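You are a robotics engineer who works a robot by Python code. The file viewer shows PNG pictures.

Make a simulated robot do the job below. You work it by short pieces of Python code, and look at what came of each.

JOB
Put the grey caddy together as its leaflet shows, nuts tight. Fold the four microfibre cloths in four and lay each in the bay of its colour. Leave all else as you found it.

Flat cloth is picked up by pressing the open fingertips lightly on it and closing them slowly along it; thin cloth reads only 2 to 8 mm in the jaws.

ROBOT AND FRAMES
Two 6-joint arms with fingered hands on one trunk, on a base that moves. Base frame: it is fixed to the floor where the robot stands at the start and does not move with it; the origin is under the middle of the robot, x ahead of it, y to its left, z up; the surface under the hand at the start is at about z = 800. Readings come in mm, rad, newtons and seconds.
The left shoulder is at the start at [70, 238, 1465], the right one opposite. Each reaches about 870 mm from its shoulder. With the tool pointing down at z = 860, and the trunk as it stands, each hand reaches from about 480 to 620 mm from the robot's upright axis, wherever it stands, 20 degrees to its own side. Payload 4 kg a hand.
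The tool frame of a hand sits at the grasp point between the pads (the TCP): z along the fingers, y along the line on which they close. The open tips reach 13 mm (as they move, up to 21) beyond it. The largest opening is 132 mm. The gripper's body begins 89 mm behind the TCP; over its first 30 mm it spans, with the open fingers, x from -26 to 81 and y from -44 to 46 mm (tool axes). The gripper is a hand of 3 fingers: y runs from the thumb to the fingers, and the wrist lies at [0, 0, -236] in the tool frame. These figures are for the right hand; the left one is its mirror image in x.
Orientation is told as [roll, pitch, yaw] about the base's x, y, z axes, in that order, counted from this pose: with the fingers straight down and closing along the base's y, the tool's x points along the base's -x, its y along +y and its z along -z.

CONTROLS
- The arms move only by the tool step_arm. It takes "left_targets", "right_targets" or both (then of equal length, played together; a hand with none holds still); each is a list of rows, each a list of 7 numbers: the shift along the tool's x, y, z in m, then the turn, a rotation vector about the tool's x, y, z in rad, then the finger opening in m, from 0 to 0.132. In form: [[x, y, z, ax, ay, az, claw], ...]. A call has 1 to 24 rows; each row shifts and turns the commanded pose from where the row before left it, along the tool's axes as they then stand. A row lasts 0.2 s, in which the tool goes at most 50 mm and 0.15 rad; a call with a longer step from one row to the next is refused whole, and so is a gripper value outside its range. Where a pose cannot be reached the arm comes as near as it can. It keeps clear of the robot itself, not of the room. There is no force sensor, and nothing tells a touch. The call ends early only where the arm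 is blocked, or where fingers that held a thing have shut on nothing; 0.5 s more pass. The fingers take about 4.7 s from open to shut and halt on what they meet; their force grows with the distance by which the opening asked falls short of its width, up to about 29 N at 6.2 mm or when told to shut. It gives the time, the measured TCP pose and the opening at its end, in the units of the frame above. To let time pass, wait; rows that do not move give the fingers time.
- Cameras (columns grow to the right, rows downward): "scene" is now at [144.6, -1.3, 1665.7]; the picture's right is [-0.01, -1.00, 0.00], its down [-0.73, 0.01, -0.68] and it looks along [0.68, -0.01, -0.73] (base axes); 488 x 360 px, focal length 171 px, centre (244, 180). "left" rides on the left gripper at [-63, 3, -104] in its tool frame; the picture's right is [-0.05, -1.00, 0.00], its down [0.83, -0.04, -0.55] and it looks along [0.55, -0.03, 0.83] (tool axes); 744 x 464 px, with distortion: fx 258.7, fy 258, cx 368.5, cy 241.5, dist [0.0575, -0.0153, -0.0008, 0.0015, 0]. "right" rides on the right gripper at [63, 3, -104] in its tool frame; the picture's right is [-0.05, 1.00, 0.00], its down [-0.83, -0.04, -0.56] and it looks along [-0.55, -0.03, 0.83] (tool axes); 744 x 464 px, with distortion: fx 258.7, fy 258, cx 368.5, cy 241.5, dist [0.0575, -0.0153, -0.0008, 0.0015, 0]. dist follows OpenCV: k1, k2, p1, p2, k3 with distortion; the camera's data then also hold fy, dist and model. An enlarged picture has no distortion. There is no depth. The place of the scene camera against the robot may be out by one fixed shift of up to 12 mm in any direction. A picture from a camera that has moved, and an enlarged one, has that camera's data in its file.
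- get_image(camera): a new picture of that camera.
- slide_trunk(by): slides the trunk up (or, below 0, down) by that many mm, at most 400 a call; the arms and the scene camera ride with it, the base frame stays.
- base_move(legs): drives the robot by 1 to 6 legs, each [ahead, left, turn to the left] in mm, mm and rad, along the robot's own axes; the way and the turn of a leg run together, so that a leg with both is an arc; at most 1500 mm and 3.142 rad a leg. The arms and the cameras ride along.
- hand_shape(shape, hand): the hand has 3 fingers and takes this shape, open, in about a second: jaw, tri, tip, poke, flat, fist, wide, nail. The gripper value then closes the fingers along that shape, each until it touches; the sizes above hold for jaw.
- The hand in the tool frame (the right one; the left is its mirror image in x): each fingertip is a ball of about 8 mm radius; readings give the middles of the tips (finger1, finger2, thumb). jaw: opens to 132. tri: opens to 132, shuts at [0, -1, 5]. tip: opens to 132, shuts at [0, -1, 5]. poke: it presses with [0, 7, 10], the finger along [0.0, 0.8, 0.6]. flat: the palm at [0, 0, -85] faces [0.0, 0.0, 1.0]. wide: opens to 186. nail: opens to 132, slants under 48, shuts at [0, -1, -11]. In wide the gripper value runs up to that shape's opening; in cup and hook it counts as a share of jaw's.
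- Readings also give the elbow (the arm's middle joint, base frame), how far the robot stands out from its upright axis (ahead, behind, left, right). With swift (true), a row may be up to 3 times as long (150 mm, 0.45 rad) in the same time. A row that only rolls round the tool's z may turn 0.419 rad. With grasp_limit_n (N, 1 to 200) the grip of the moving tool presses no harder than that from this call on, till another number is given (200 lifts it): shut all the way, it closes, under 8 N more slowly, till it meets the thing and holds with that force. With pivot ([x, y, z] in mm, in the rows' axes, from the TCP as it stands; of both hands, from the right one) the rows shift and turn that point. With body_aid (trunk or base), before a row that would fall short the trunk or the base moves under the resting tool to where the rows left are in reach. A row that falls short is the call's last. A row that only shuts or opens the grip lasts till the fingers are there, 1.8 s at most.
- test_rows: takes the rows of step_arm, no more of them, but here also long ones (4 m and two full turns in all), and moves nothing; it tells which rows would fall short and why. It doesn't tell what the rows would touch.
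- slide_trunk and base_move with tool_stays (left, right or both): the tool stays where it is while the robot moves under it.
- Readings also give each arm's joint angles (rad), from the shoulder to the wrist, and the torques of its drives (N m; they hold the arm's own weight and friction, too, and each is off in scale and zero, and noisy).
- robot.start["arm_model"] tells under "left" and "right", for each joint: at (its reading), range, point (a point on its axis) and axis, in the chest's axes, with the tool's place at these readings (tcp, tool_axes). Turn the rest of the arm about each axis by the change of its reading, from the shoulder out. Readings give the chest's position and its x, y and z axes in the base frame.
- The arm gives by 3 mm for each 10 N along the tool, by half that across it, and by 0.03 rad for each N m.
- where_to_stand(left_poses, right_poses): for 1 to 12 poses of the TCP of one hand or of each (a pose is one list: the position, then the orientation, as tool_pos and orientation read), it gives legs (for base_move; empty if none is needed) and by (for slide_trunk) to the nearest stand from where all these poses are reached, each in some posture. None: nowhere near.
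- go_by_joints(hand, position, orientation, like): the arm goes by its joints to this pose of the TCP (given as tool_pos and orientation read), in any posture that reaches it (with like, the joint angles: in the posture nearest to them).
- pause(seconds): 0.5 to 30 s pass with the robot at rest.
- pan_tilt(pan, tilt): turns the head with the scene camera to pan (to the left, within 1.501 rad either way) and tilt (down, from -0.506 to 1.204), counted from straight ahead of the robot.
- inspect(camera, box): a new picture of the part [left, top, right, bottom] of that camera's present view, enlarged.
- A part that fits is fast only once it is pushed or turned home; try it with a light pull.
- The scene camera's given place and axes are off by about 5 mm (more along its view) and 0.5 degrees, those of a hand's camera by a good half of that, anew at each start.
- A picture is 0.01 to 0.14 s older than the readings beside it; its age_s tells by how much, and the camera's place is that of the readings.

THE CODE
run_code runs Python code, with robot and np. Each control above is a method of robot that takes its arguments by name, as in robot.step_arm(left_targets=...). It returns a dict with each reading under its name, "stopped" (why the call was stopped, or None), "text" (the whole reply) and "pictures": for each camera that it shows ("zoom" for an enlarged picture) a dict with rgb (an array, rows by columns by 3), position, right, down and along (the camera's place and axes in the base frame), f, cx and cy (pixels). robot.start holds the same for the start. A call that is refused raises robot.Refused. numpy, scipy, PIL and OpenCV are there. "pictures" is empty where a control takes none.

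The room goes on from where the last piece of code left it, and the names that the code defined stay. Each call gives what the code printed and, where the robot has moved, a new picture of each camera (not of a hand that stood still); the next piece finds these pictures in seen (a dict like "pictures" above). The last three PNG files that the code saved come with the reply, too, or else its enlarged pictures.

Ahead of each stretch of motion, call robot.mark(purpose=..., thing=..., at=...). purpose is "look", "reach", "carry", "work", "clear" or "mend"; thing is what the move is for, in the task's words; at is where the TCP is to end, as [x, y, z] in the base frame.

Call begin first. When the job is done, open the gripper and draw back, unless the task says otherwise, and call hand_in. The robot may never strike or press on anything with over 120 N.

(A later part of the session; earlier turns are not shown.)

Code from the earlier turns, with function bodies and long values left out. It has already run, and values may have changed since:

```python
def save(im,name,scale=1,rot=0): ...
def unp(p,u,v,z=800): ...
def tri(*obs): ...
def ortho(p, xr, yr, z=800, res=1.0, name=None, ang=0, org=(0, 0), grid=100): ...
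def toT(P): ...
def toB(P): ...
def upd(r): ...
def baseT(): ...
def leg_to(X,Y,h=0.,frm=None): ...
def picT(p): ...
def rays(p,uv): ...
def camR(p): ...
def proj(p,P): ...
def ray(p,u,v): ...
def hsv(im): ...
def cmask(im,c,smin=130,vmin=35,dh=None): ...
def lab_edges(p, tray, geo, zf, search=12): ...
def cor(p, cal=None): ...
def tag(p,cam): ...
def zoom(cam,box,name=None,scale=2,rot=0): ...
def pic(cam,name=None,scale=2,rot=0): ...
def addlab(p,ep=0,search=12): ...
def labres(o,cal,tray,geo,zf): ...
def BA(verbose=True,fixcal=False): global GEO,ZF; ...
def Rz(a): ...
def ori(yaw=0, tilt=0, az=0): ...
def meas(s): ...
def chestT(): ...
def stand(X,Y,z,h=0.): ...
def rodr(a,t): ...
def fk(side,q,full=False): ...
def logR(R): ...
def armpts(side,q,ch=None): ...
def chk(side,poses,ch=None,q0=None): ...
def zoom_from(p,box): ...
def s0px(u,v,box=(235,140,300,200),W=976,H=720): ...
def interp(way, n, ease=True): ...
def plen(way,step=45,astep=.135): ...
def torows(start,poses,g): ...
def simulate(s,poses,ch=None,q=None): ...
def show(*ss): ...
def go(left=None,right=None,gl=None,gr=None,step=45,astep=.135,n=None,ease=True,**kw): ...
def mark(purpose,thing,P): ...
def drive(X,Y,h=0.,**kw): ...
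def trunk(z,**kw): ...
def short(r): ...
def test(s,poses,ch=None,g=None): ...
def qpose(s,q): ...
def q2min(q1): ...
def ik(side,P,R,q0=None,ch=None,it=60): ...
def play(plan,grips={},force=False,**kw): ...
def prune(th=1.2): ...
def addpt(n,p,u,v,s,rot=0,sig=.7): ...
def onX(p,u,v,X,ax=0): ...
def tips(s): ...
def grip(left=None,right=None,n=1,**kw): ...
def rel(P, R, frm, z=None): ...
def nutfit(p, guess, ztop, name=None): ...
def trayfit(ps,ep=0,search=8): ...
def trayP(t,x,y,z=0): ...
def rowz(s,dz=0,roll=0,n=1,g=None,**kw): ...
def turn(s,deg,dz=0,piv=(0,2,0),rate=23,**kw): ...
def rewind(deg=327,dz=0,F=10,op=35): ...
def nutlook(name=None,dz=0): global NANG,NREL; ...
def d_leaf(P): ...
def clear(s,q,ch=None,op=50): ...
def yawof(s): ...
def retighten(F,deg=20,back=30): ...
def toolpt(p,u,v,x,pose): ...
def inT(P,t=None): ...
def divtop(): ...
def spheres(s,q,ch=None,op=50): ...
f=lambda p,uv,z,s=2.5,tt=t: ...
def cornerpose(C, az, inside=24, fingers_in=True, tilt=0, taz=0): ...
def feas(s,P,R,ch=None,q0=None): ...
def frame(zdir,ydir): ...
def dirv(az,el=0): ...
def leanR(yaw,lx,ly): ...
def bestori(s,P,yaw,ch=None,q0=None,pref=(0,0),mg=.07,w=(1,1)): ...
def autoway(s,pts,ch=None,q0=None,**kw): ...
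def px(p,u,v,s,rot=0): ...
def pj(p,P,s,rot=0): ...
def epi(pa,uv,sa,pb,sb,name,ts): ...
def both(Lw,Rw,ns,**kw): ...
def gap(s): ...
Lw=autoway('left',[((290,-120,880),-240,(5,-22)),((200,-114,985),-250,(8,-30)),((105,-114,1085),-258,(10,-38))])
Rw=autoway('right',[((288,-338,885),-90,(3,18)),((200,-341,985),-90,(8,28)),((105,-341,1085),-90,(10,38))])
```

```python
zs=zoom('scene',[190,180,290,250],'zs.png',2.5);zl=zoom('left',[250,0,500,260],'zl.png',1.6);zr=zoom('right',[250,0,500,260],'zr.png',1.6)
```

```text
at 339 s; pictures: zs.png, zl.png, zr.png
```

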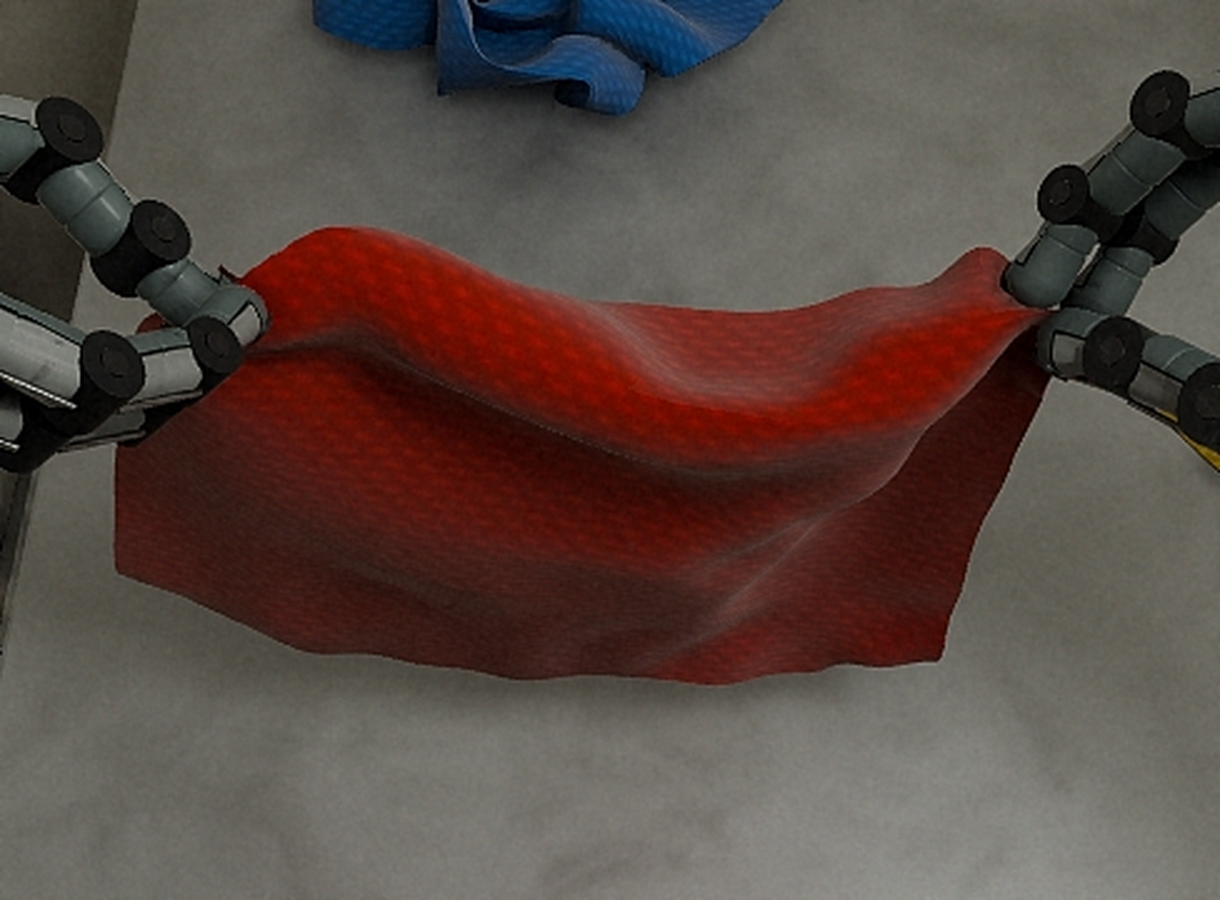

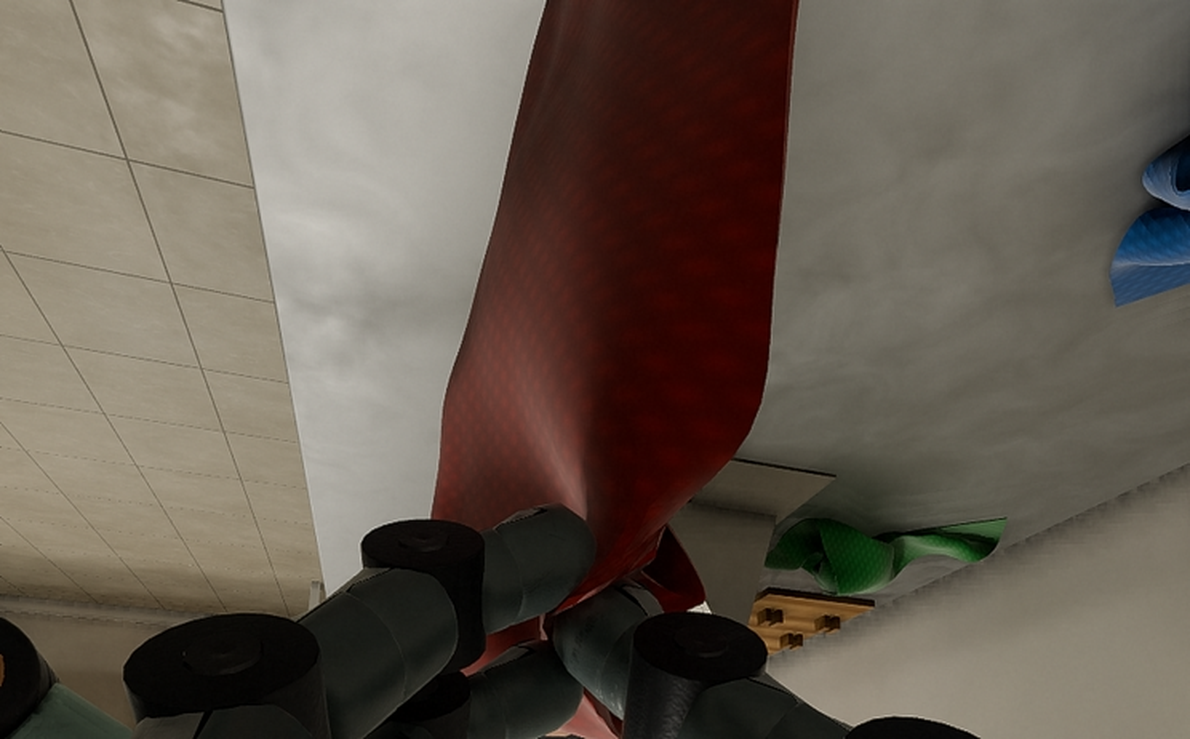

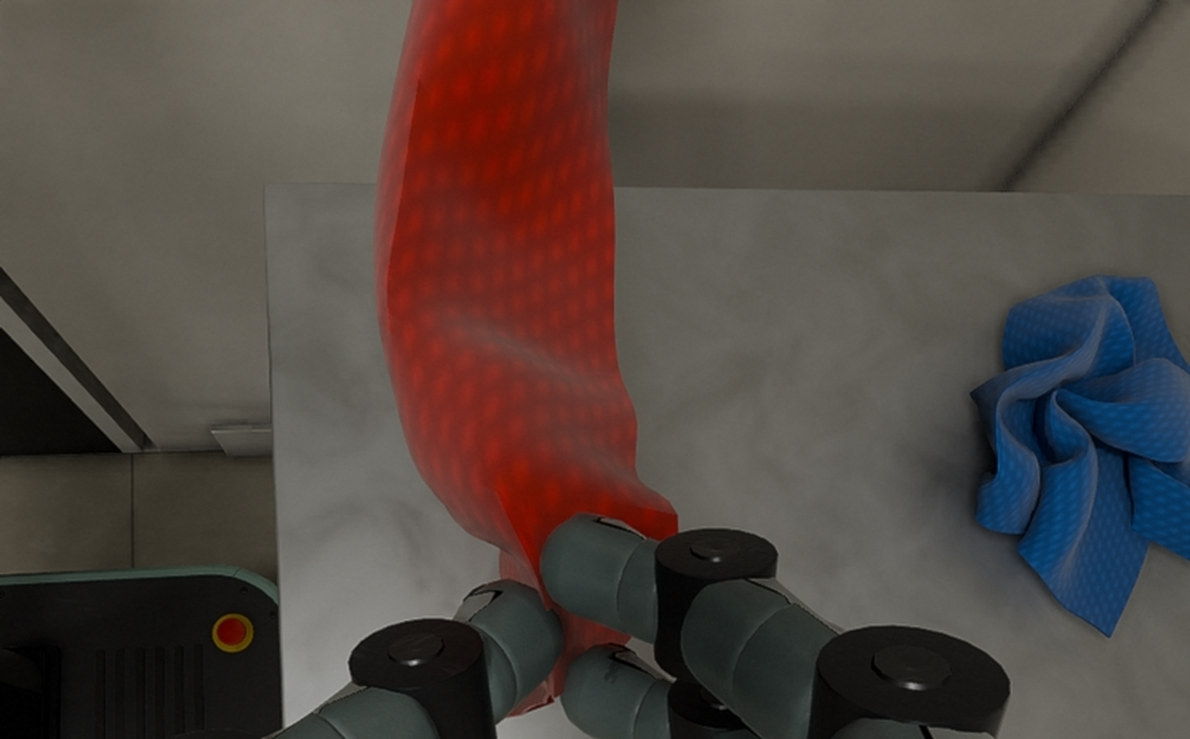

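```python
for u,v,n in ((117,571,'C'),(941,660,'B'),(520,679,'mid')):
    o,d=ray(*px(zs,u,v,2.5));print(n,[ (o+d*(X-o[0])/d[0]).round().tolist() for X in (95,105,115,125,135,145)])
o,d=ray(*px(zl,798,0,1.6));print([(o+d*t).round().tolist() for t in (100,140,180,220)])
print('bend',tri(px(zl,755,420,1.6),px(zs,145,322,2.5)))
```

```text
C [[95.0, -74.0, 963.0], [105.0, -68.0, 943.0], [115.0, -63.0, 924.0], [125.0, -57.0, 904.0], [135.0, -52.0, 885.0], [145.0, -47.0, 865.0]]
B [[95.0, -323.0, 898.0], [105.0, -326.0, 876.0], [115.0, -329.0, 854.0], [125.0, -332.0, 832.0], [135.0, -336.0, 810.0], [145.0, -339.0, 789.0]]
mid [[95.0, -188.0, 887.0], [105.0, -187.0, 864.0], [115.0, -185.0, 842.0], [125.0, -184.0, 820.0], [135.0, -183.0, 798.0], [145.0, -181.0, 776.0]]
[[108.0, -54.0, 1037.0], [122.0, -74.0, 1005.0], [135.0, -94.0, 973.0], [149.0, -114.0, 941.0]]
bend (array([ 123.3,  -94. , 1054.2]), [1.6, 1.6])
at 339 s; pictures: none, as the robot has not moved
```

```python
mark('work','red cloth',(290,-350,908))
Lw=autoway('left',[((108,-113,1042),-258,(10,-38)),((195,-113,965),-252,(8,-30)),((290,-113,900),-245,(8,-22))])
Rw=autoway('right',[((108,-350,1045),-90,(10,38)),((195,-350,972),-90,(8,30)),((290,-350,908),-90,(8,22))])
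r=play(both(Lw,Rw,[2,5,5]))
show();print(gap('left'),gap('right'))
zs=zoom('scene',[185,165,305,265],'zs.png',2.5);_=ortho(zs,(20,400),(-460,20),802,.5,'o.png',grid=50)
```

```text
l [ 108 -113 1042] -258 (np.float64(10.0), np.float64(-38.0)); l [ 195 -113  965] -252 (np.float64(8.0), np.float64(-30.0)); l [ 290 -113  900] -245 (np.float64(8.0), np.float64(-22.0)); 
r [ 108 -350 1045] -90 (np.float64(10.0), np.float64(43.0)); r [ 195 -350  972] -90 (np.float64(8.0), np.float64(30.0)); r [ 290 -350  908] -90 (np.float64(8.0), np.float64(22.0)); 
left [ 291.6 -113.2  900.3] rpy [  1.7  23.6 115.1] grip 0.0 q [0.6, -0.06, 1.14, 0.33, -1.57, -2.65]
right [ 290.4 -350.2  907.1] rpy [  8.3  22.1 -88.4] grip 0.0 q [0.61, -0.06, 1.14, 0.33, -1.6, 0.06]
[15.3 15.2 10. ] [18.6 19.  14.3]
at 343 s; pictures: scene, right, left, zs.png, o.png
```

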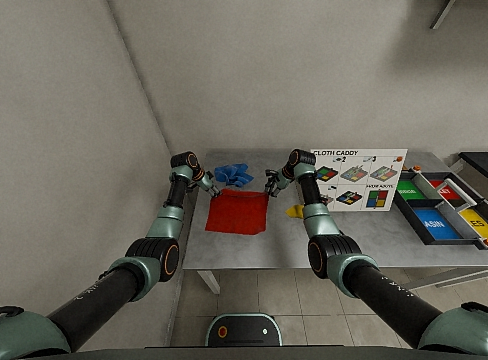

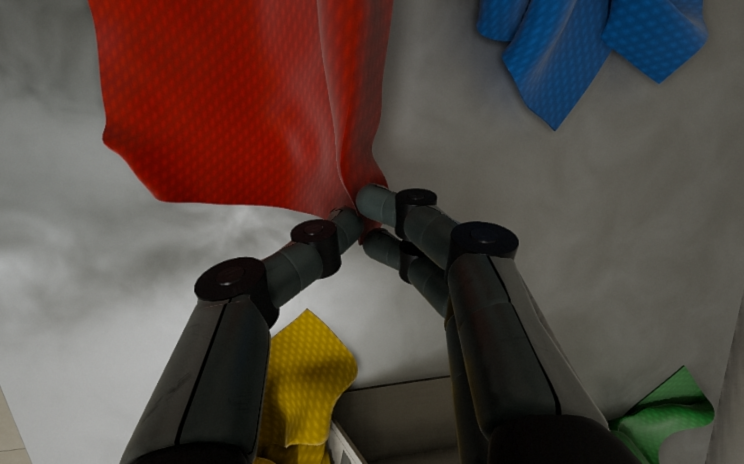

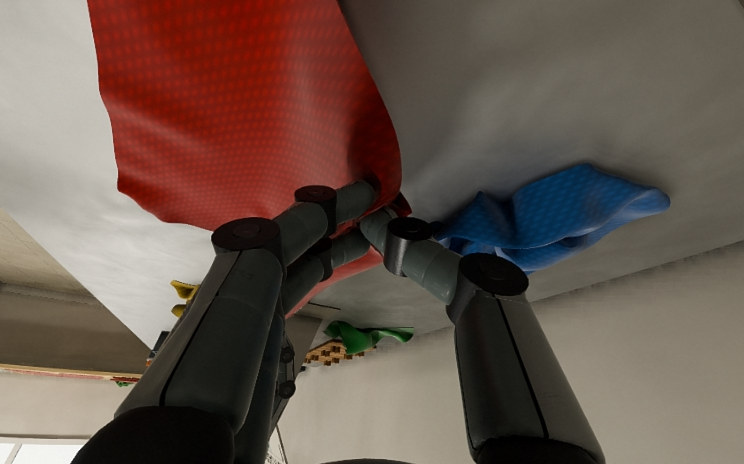

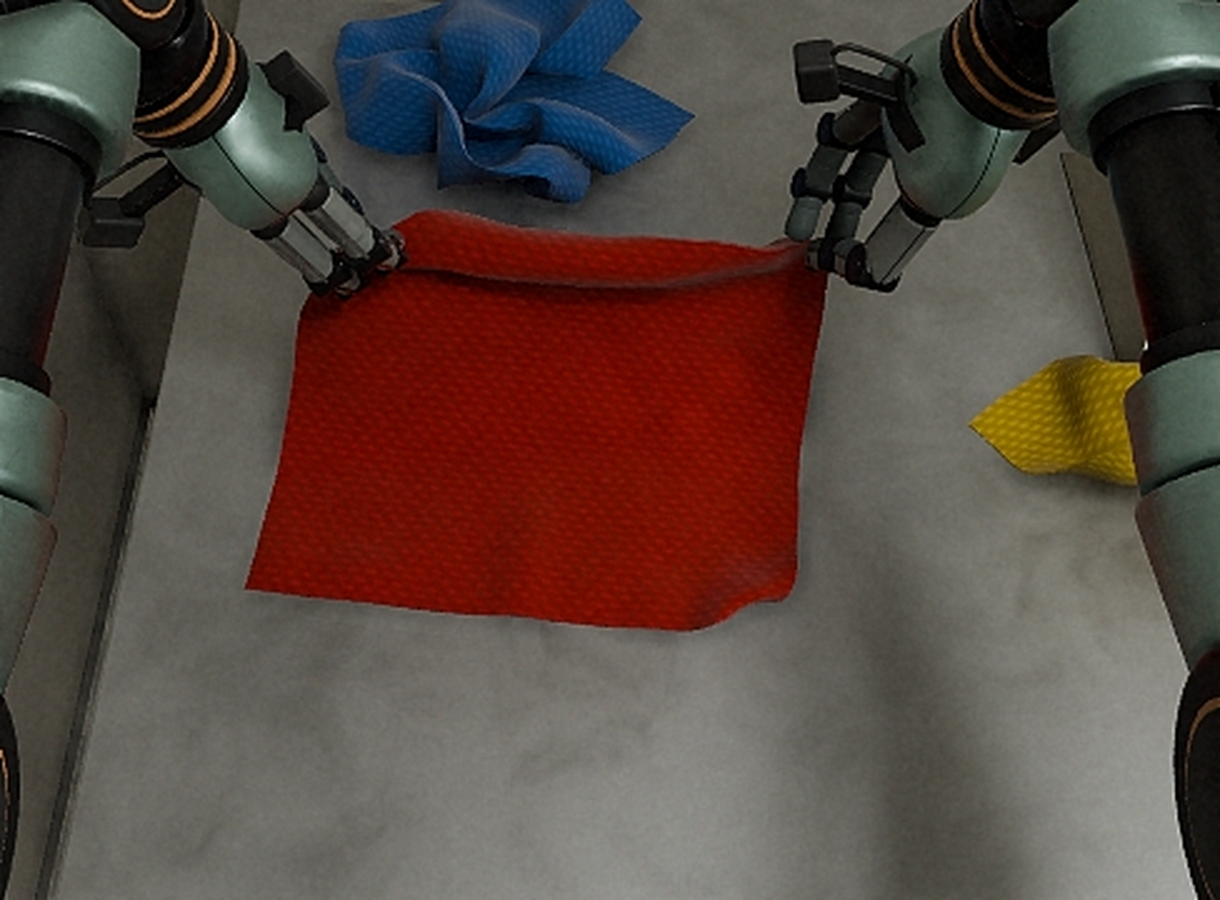

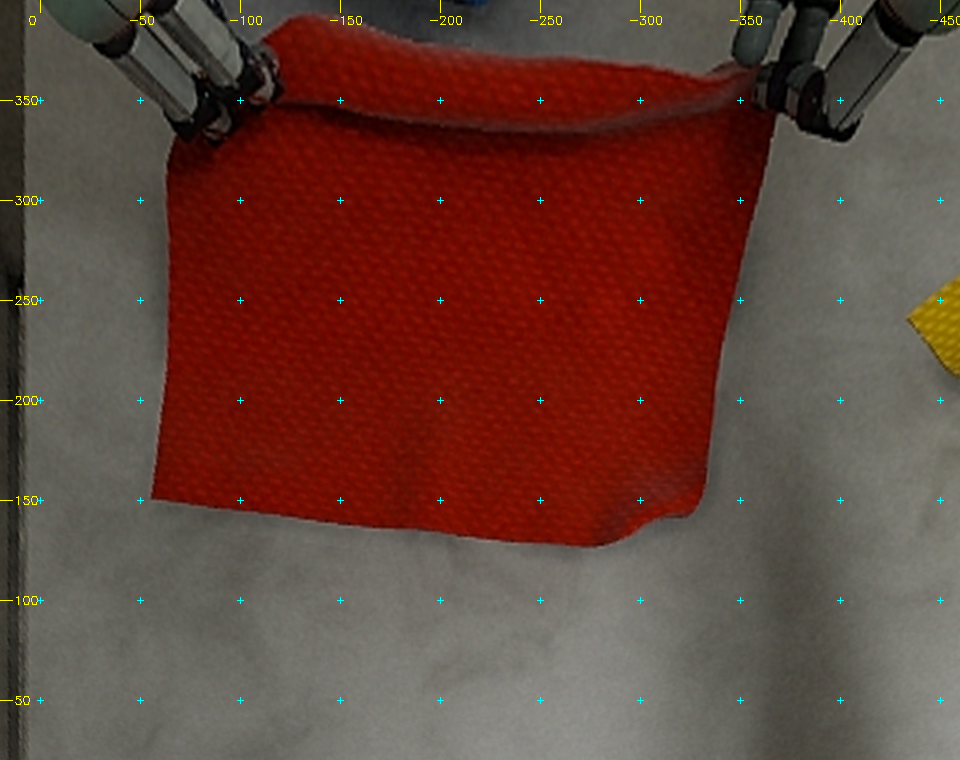

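```python
mark('mend','red cloth',(292,-350,1062))
Lw=autoway('left',[((298,-113,960),-248,(10,-24)),((292,-113,1034),-250,(10,-28))])
Rw=autoway('right',[((298,-350,980),-90,(10,24)),((292,-350,1062),-90,(10,28))])
r=play(both(Lw,Rw,[3,5]))
show();print(gap('left'),gap('right'))
```

```text
l [ 298 -113  960] -248 (np.float64(10.0), np.float64(-24.0)); l [ 292 -113 1034] -250 (np.float64(10.0), np.float64(-28.0)); 
r [ 298 -350  980] -90 (np.float64(10.0), np.float64(24.0)); r [ 292 -350 1062] -90 (np.float64(10.0), np.float64(28.0)); 
left [ 292.2 -113.2 1033.9] rpy [  0.9  29.7 110.4] grip 0.0 q [0.69, -0.02, 1.39, 0.49, -1.85, -2.58]
right [ 292.1 -349.6 1062.1] rpy [ 10.8  27.8 -87.4] grip 0.0 q [0.73, -0.02, 1.41, 0.49, -1.91, 0.23]
[15.3 15.2 10. ] [18.6 19.  14.3]
at 346 s; pictures: scene, right, left
```

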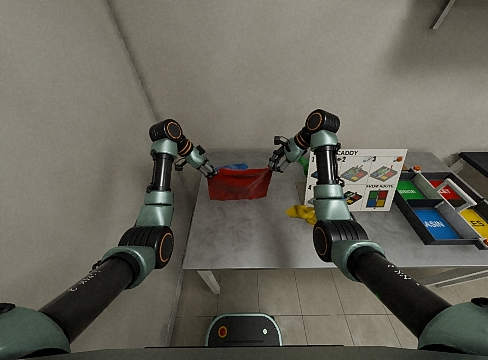

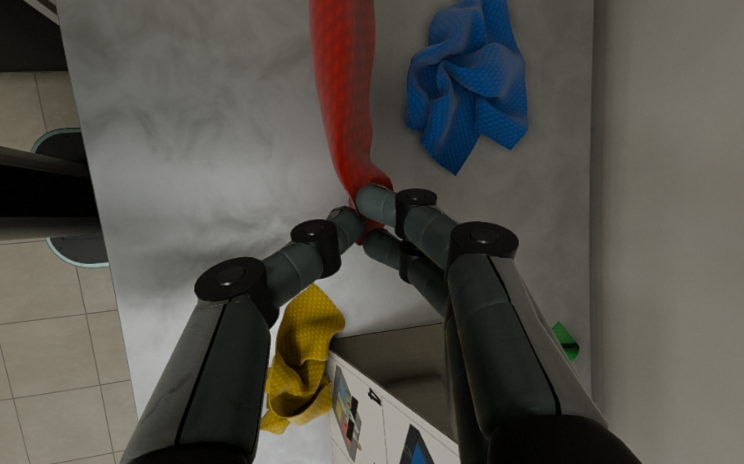

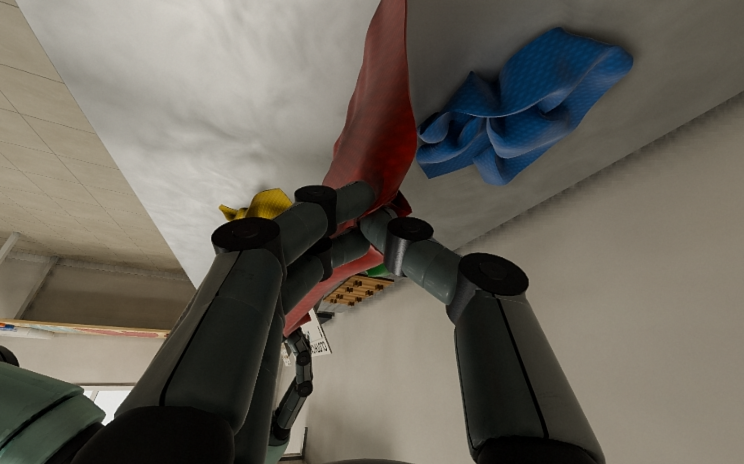

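```python
zs=zoom('scene',[195,150,295,230],'zs.png',2.5)
```

```text
at 347 s; pictures: zs.png
```

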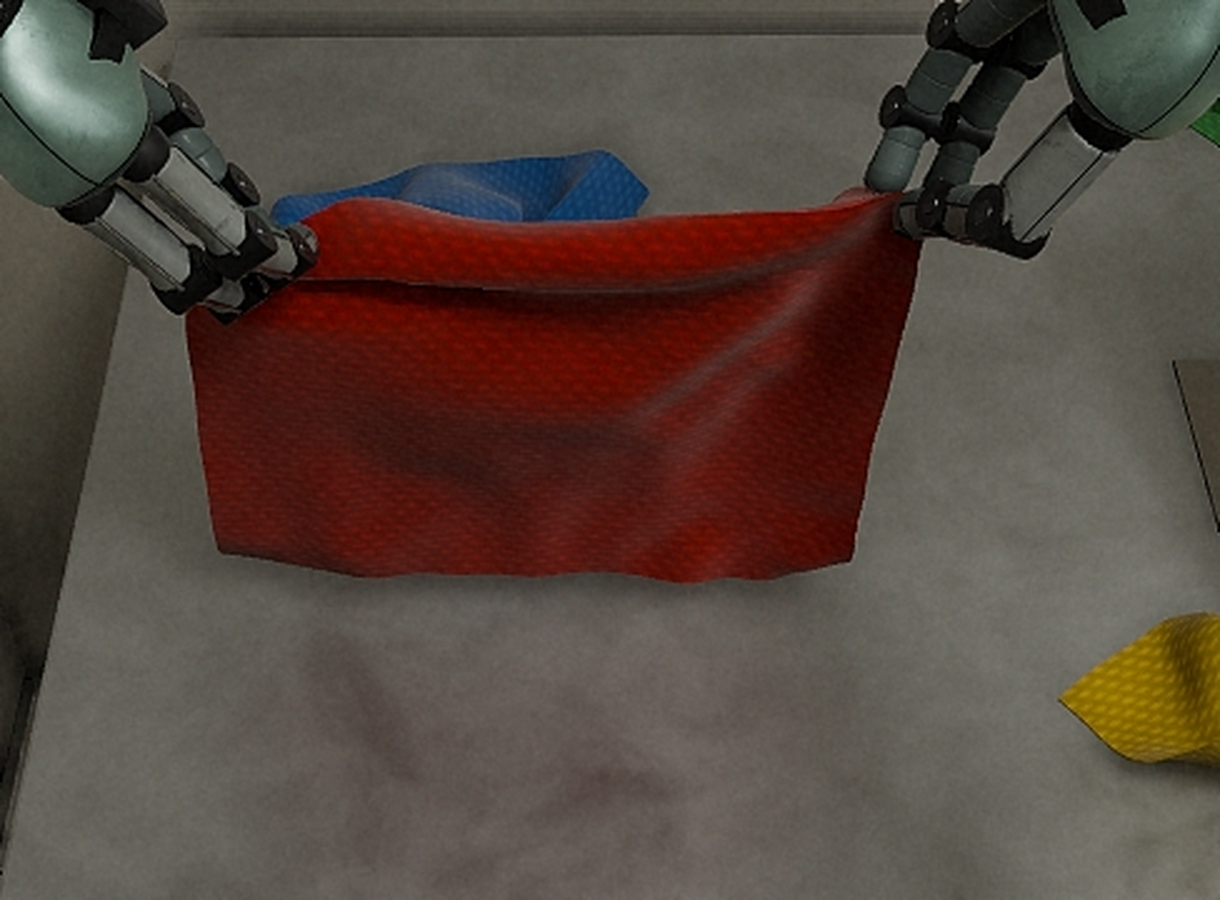

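```python
mark('work','red cloth',(125,-350,905))
Lw=autoway('left',[((288,-113,1010),-250,(10,-28)),((222,-113,945),-250,(5,-28)),((138,-113,882),-250,(0,-28))])
Rw=autoway('right',[((288,-350,1038),-90,(10,28)),((218,-350,972),-90,(5,28)),((125,-350,905),-90,(0,28))])
r=play(both(Lw,Rw,[2,4,5]))
show();print(gap('left'),gap('right'))
zs=zoom('scene',[185,170,305,270],'zs.png',2.5);_=ortho(zs,(20,400),(-460,20),802,.5,'o.png',grid=50)
```

```text
l [ 288 -113 1010] -250 (np.float64(10.0), np.float64(-28.0)); l [ 222 -113  945] -250 (np.float64(5.0), np.float64(-28.0)); l [ 138 -113  882] -250 (np.float64(0.0), np.float64(-28.0)); 
r [ 288 -350 1038] -90 (np.float64(10.0), np.float64(28.0)); r [ 218 -350  972] -90 (np.float64(5.0), np.float64(28.0)); r [ 125 -350  905] -90 (np.float64(0.0), np.float64(28.0)); 
left [ 138.9 -113.1  881.6] rpy [ 10.   26.1 112.6] grip 0.0 q [0.19, -0.03, 1.66, 0.47, -1.81, -2.66]
right [ 124.2 -350.4  905.3] rpy [ -0.1  28.1 -90.1] grip 0.0 q [0.18, -0.02, 1.76, 0.49, -1.89, 0.17]
[15.3 15.2 10. ] [18.6 19.  14.3]
at 350 s; pictures: scene, right, left, zs.png, o.png
```

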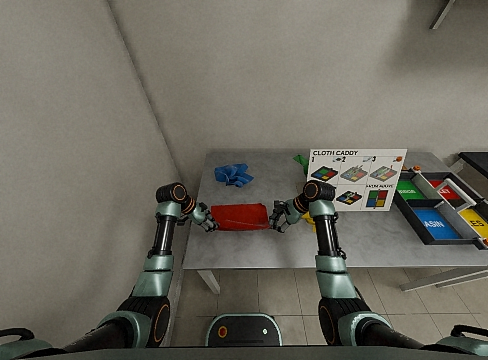

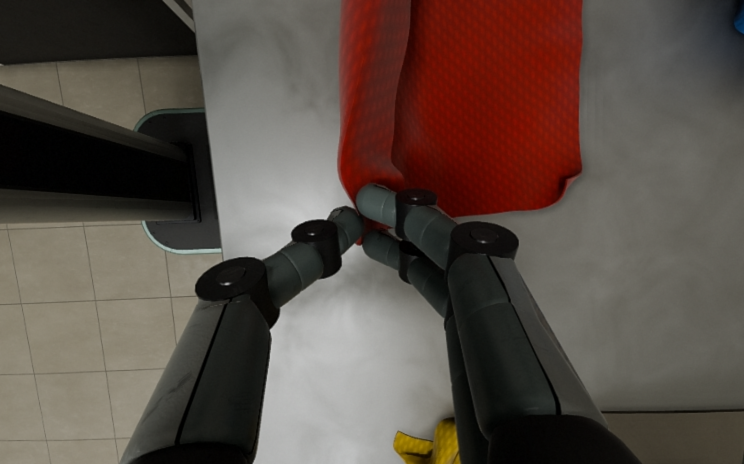

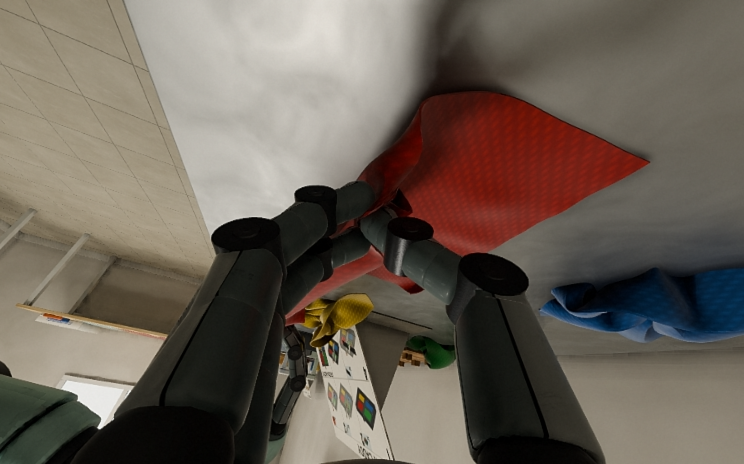

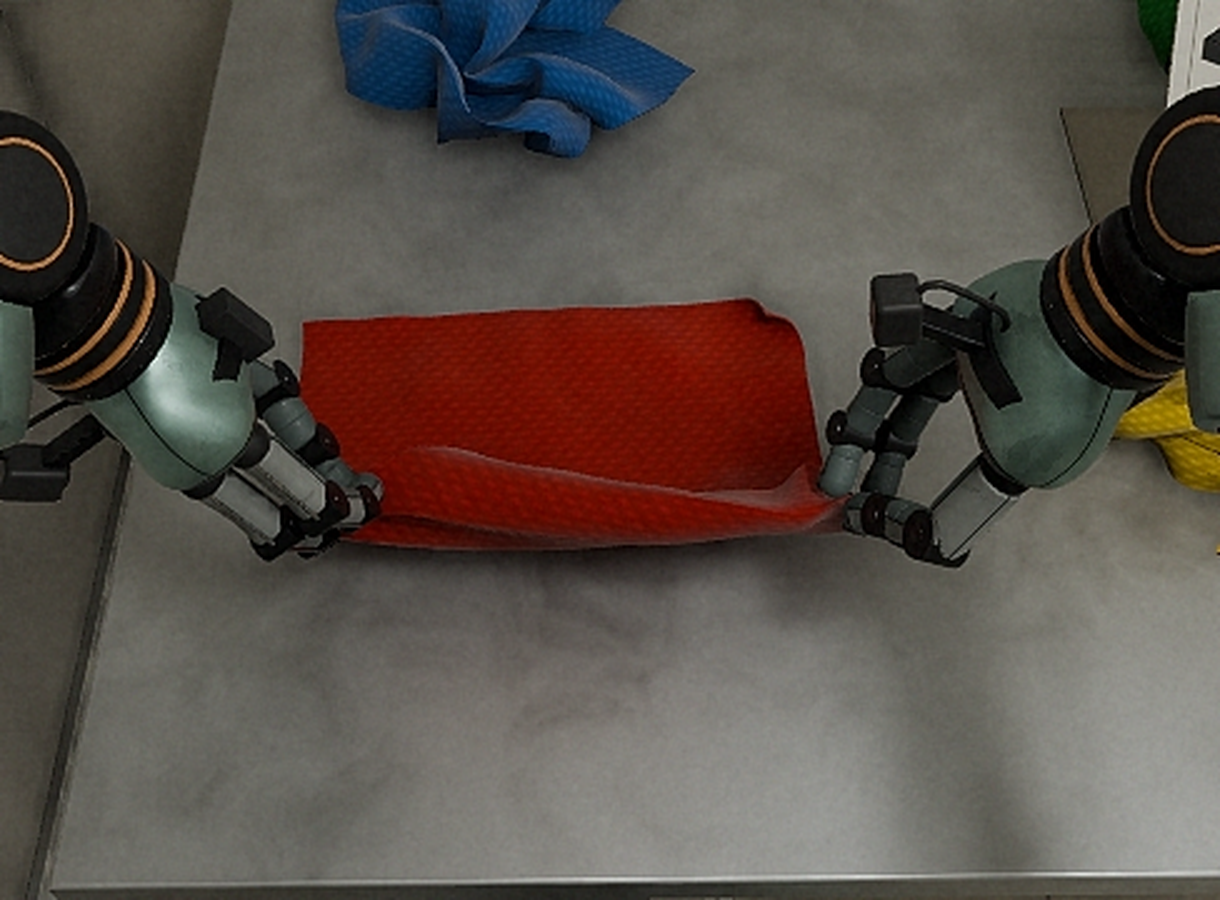

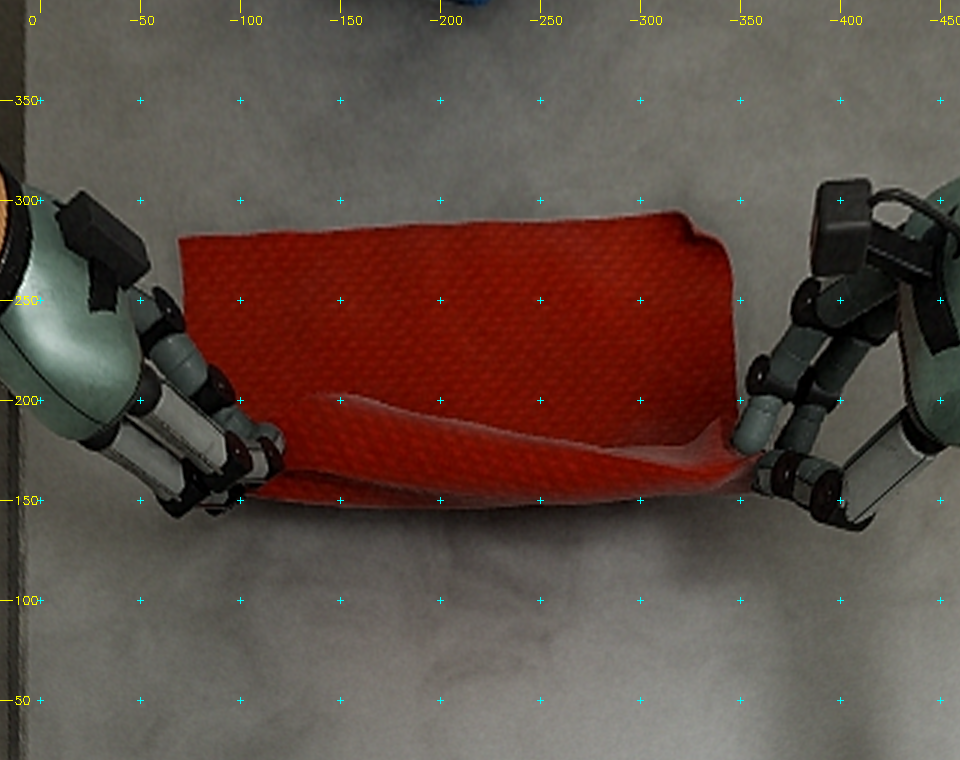

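```python
mark('work','red cloth',(254,-344,826))
Lw=autoway('left',[((170,-114,886),-246,(5,-26)),((205,-115,876),-242,(8,-22)),((233,-116,856),-238,(12,-20)),((217,-116,826),-235,(12,-18))])
Rw=autoway('right',[((172,-348,907),-90,(5,26)),((224,-346,888),-90,(8,22)),((262,-344,853),-90,(12,20)),((254,-344,826),-90,(12,18))])
r=play(both(Lw,Rw,[2,2,2,3]))
show();print(gap('left'),gap('right'))
zs=zoom('scene',[195,175,295,255],'zs.png',2.5);_=ortho(zs,(80,360),(-420,-20),805,.4,'o.png',grid=50)
```

```text
l [ 170 -114  886] -246 (np.float64(5.0), np.float64(-26.0)); l [ 205 -115  876] -242 (np.float64(8.0), np.float64(-22.0)); l [ 233 -116  856] -238 (np.float64(12.0), np.float64(-20.0)); l [ 217 -116  826] -235 (np.float64(12.0), np.float64(-23.0)); 
r [ 172 -348  907] -90 (np.float64(5.0), np.float64(26.0)); r [ 224 -346  888] -90 (np.float64(8.0), np.float64(22.0)); r [ 262 -344  853] -90 (np.float64(12.0), np.float64(20.0)); r [ 254 -344  826] -90 (np.float64(12.0), np.float64(18.0)); 
left [ 216.5 -116.4  825.6] rpy [  3.5  25.8 125.6] grip 0.0 q [0.28, -0.08, 1.38, 0.33, -1.44, -2.52]
right [ 254.2 -344.3  826.3] rpy [ 12.3  17.5 -87.9] grip 0.0 q [0.42, -0.12, 1.2, 0.2, -1.4, 0.02]
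[15.3 15.2 10. ] [18.6 19.  14.3]
at 352 s; pictures: scene, right, left, zs.png, o.png
```

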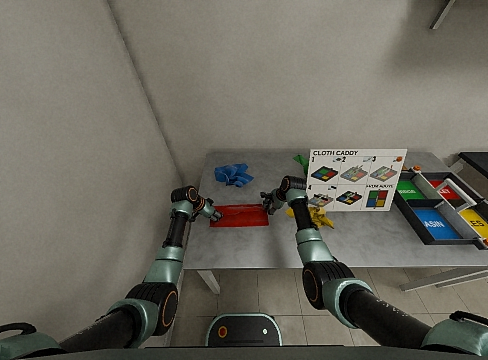

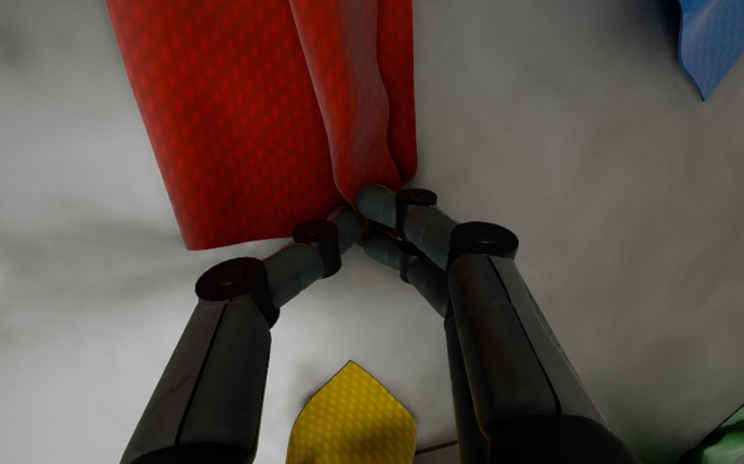

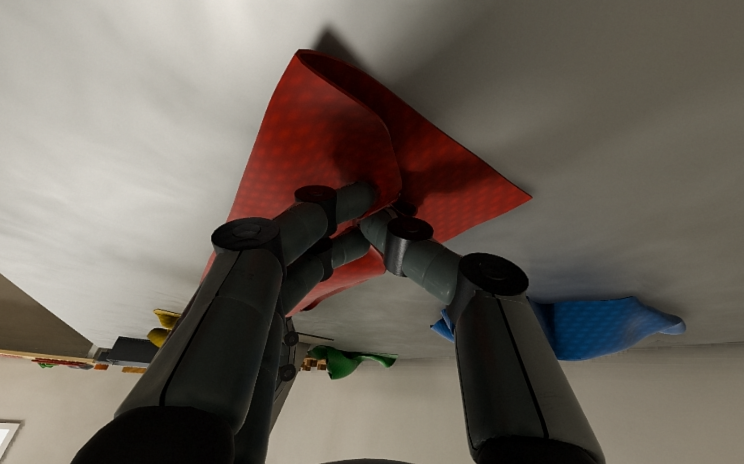

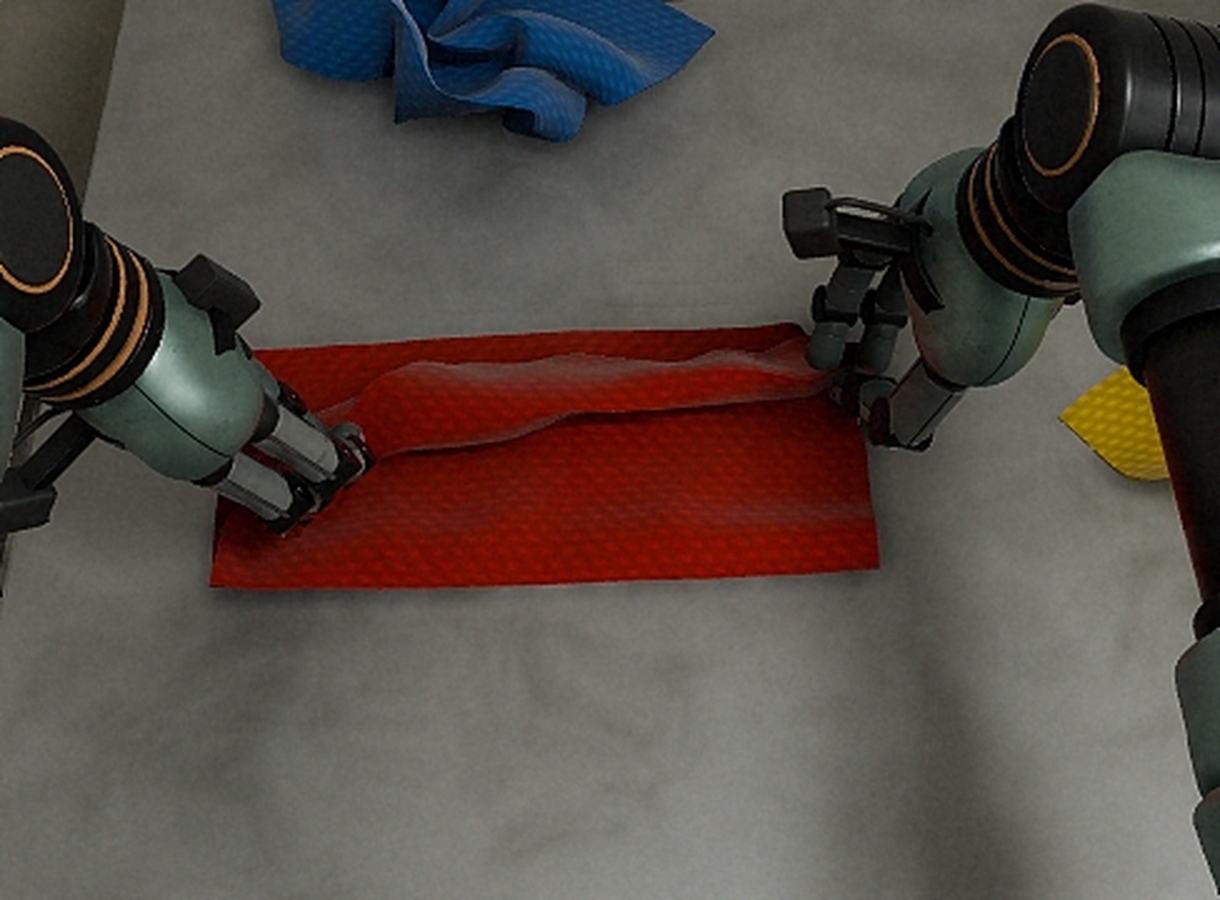

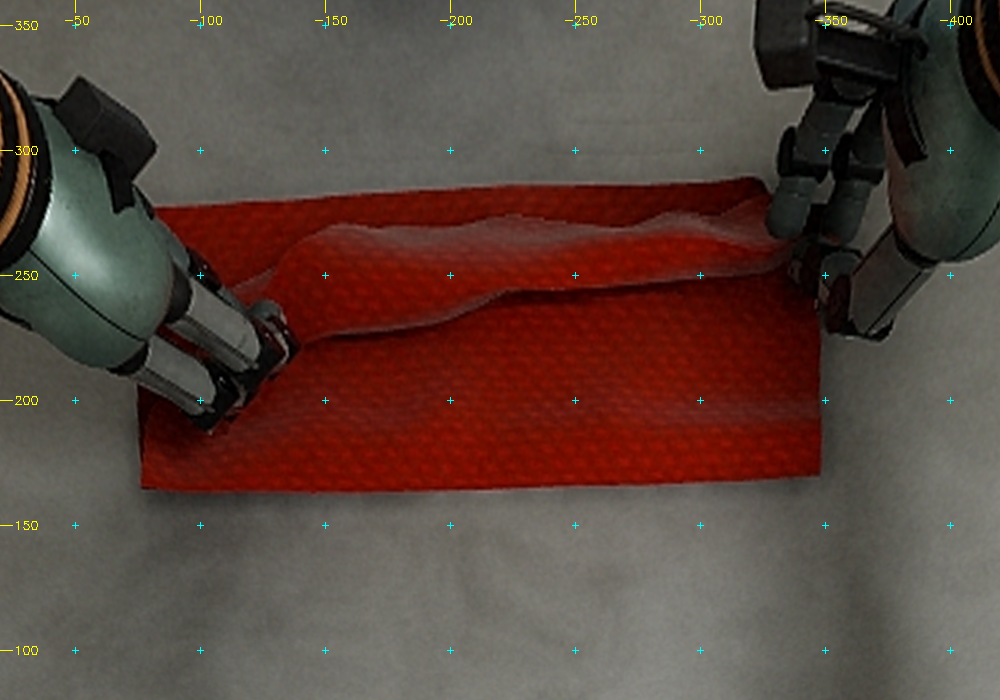

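```python
mark('clear','red cloth',(235,-385,905))
grip(left=34,right=24)
Pl,Rl=meas('left');Pr,Rr=meas('right')
r=go(left=[(Pl+[-3,8,35],Rl),((205,-60,905),leanR(-200,8,-15))],right=[(Pr+[-3,-8,35],Rr),((235,-385,905),leanR(-60,5,10))],gl=44,gr=44,n=6)
show()
zs=zoom('scene',[195,175,295,255],'zs.png',2.5);_=ortho(zs,(80,360),(-420,-20),805,.4,'o.png',grid=50)
```

```text
left [205.3 -59.9 905.1] rpy [ 11.6  12.7 161.4] grip 44.3 q [0.33, -0.01, 1.61, 0.25, -1.78, -1.84]
right [ 235.3 -384.3  905.1] rpy [  9.4   6.2 -59.7] grip 43.7 q [0.47, -0.11, 1.41, 0.08, -1.78, -0.46]
at 355 s; pictures: scene, right, left, zs.png, o.png
```

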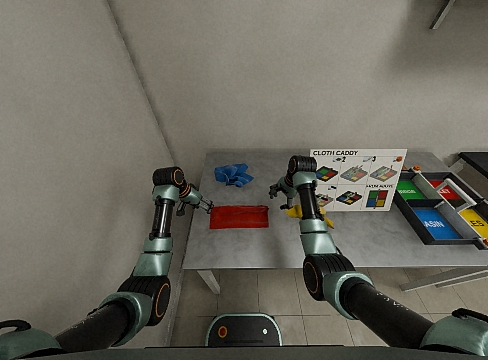

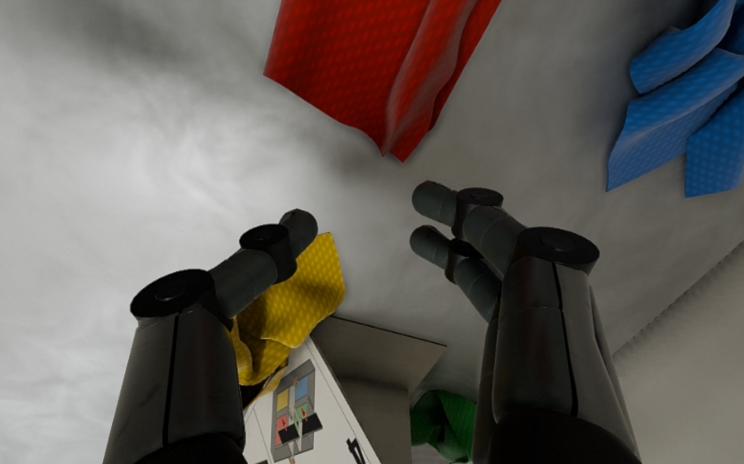

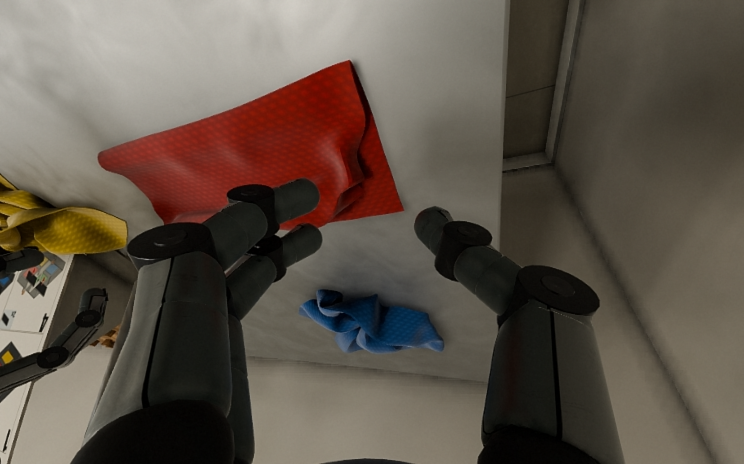

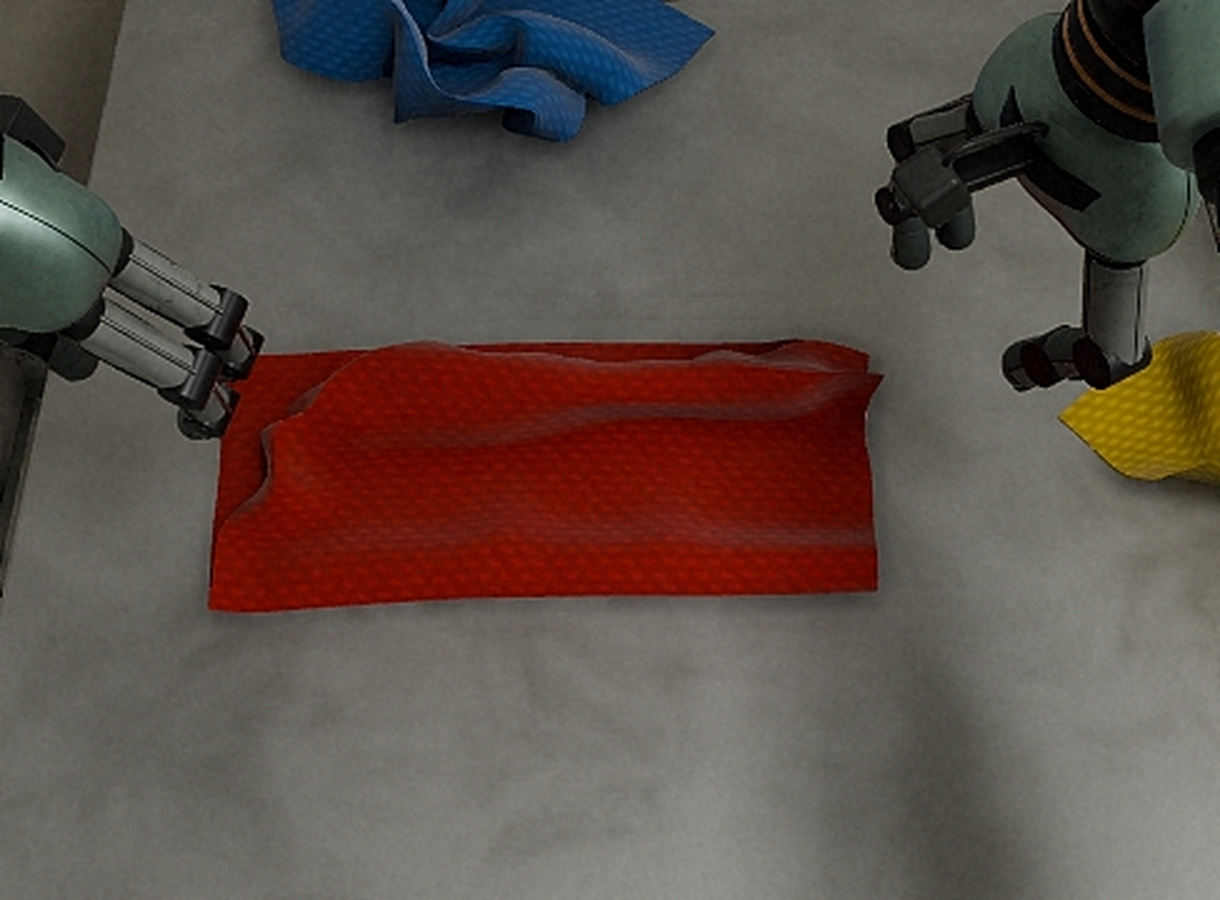

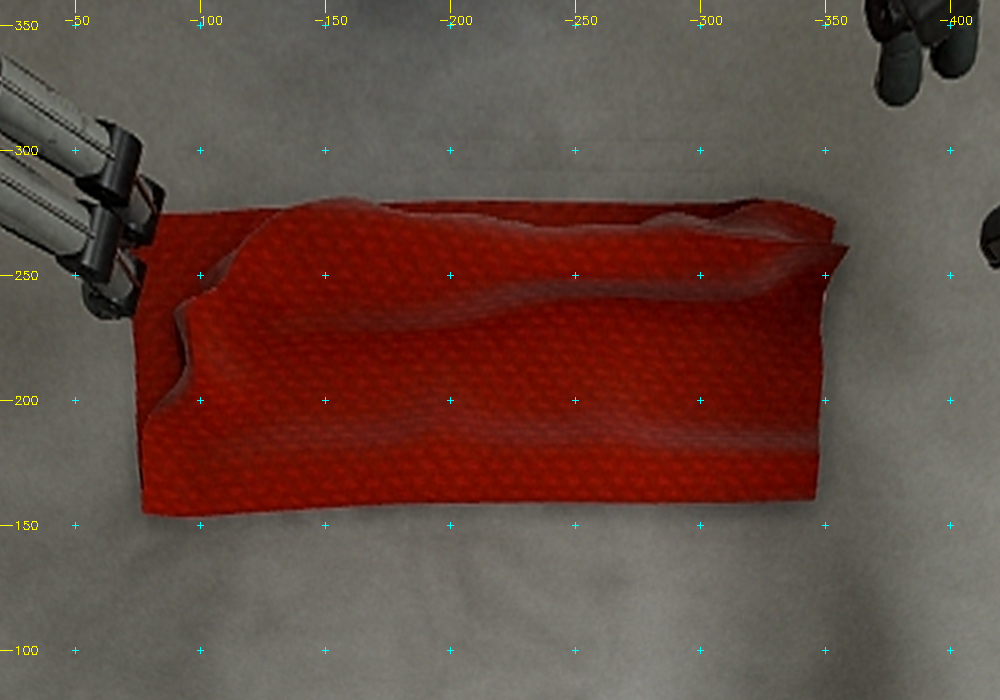

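```python
zl=zoom('left',[270,110,430,250],'zl.png',1.6);zr=zoom('right',[320,40,500,180],'zr.png',1.6);zs=zoom('scene',[207,198,237,228],'zs.png',2.5)
```

```text
at 355 s; pictures: zl.png, zr.png, zs.png
```

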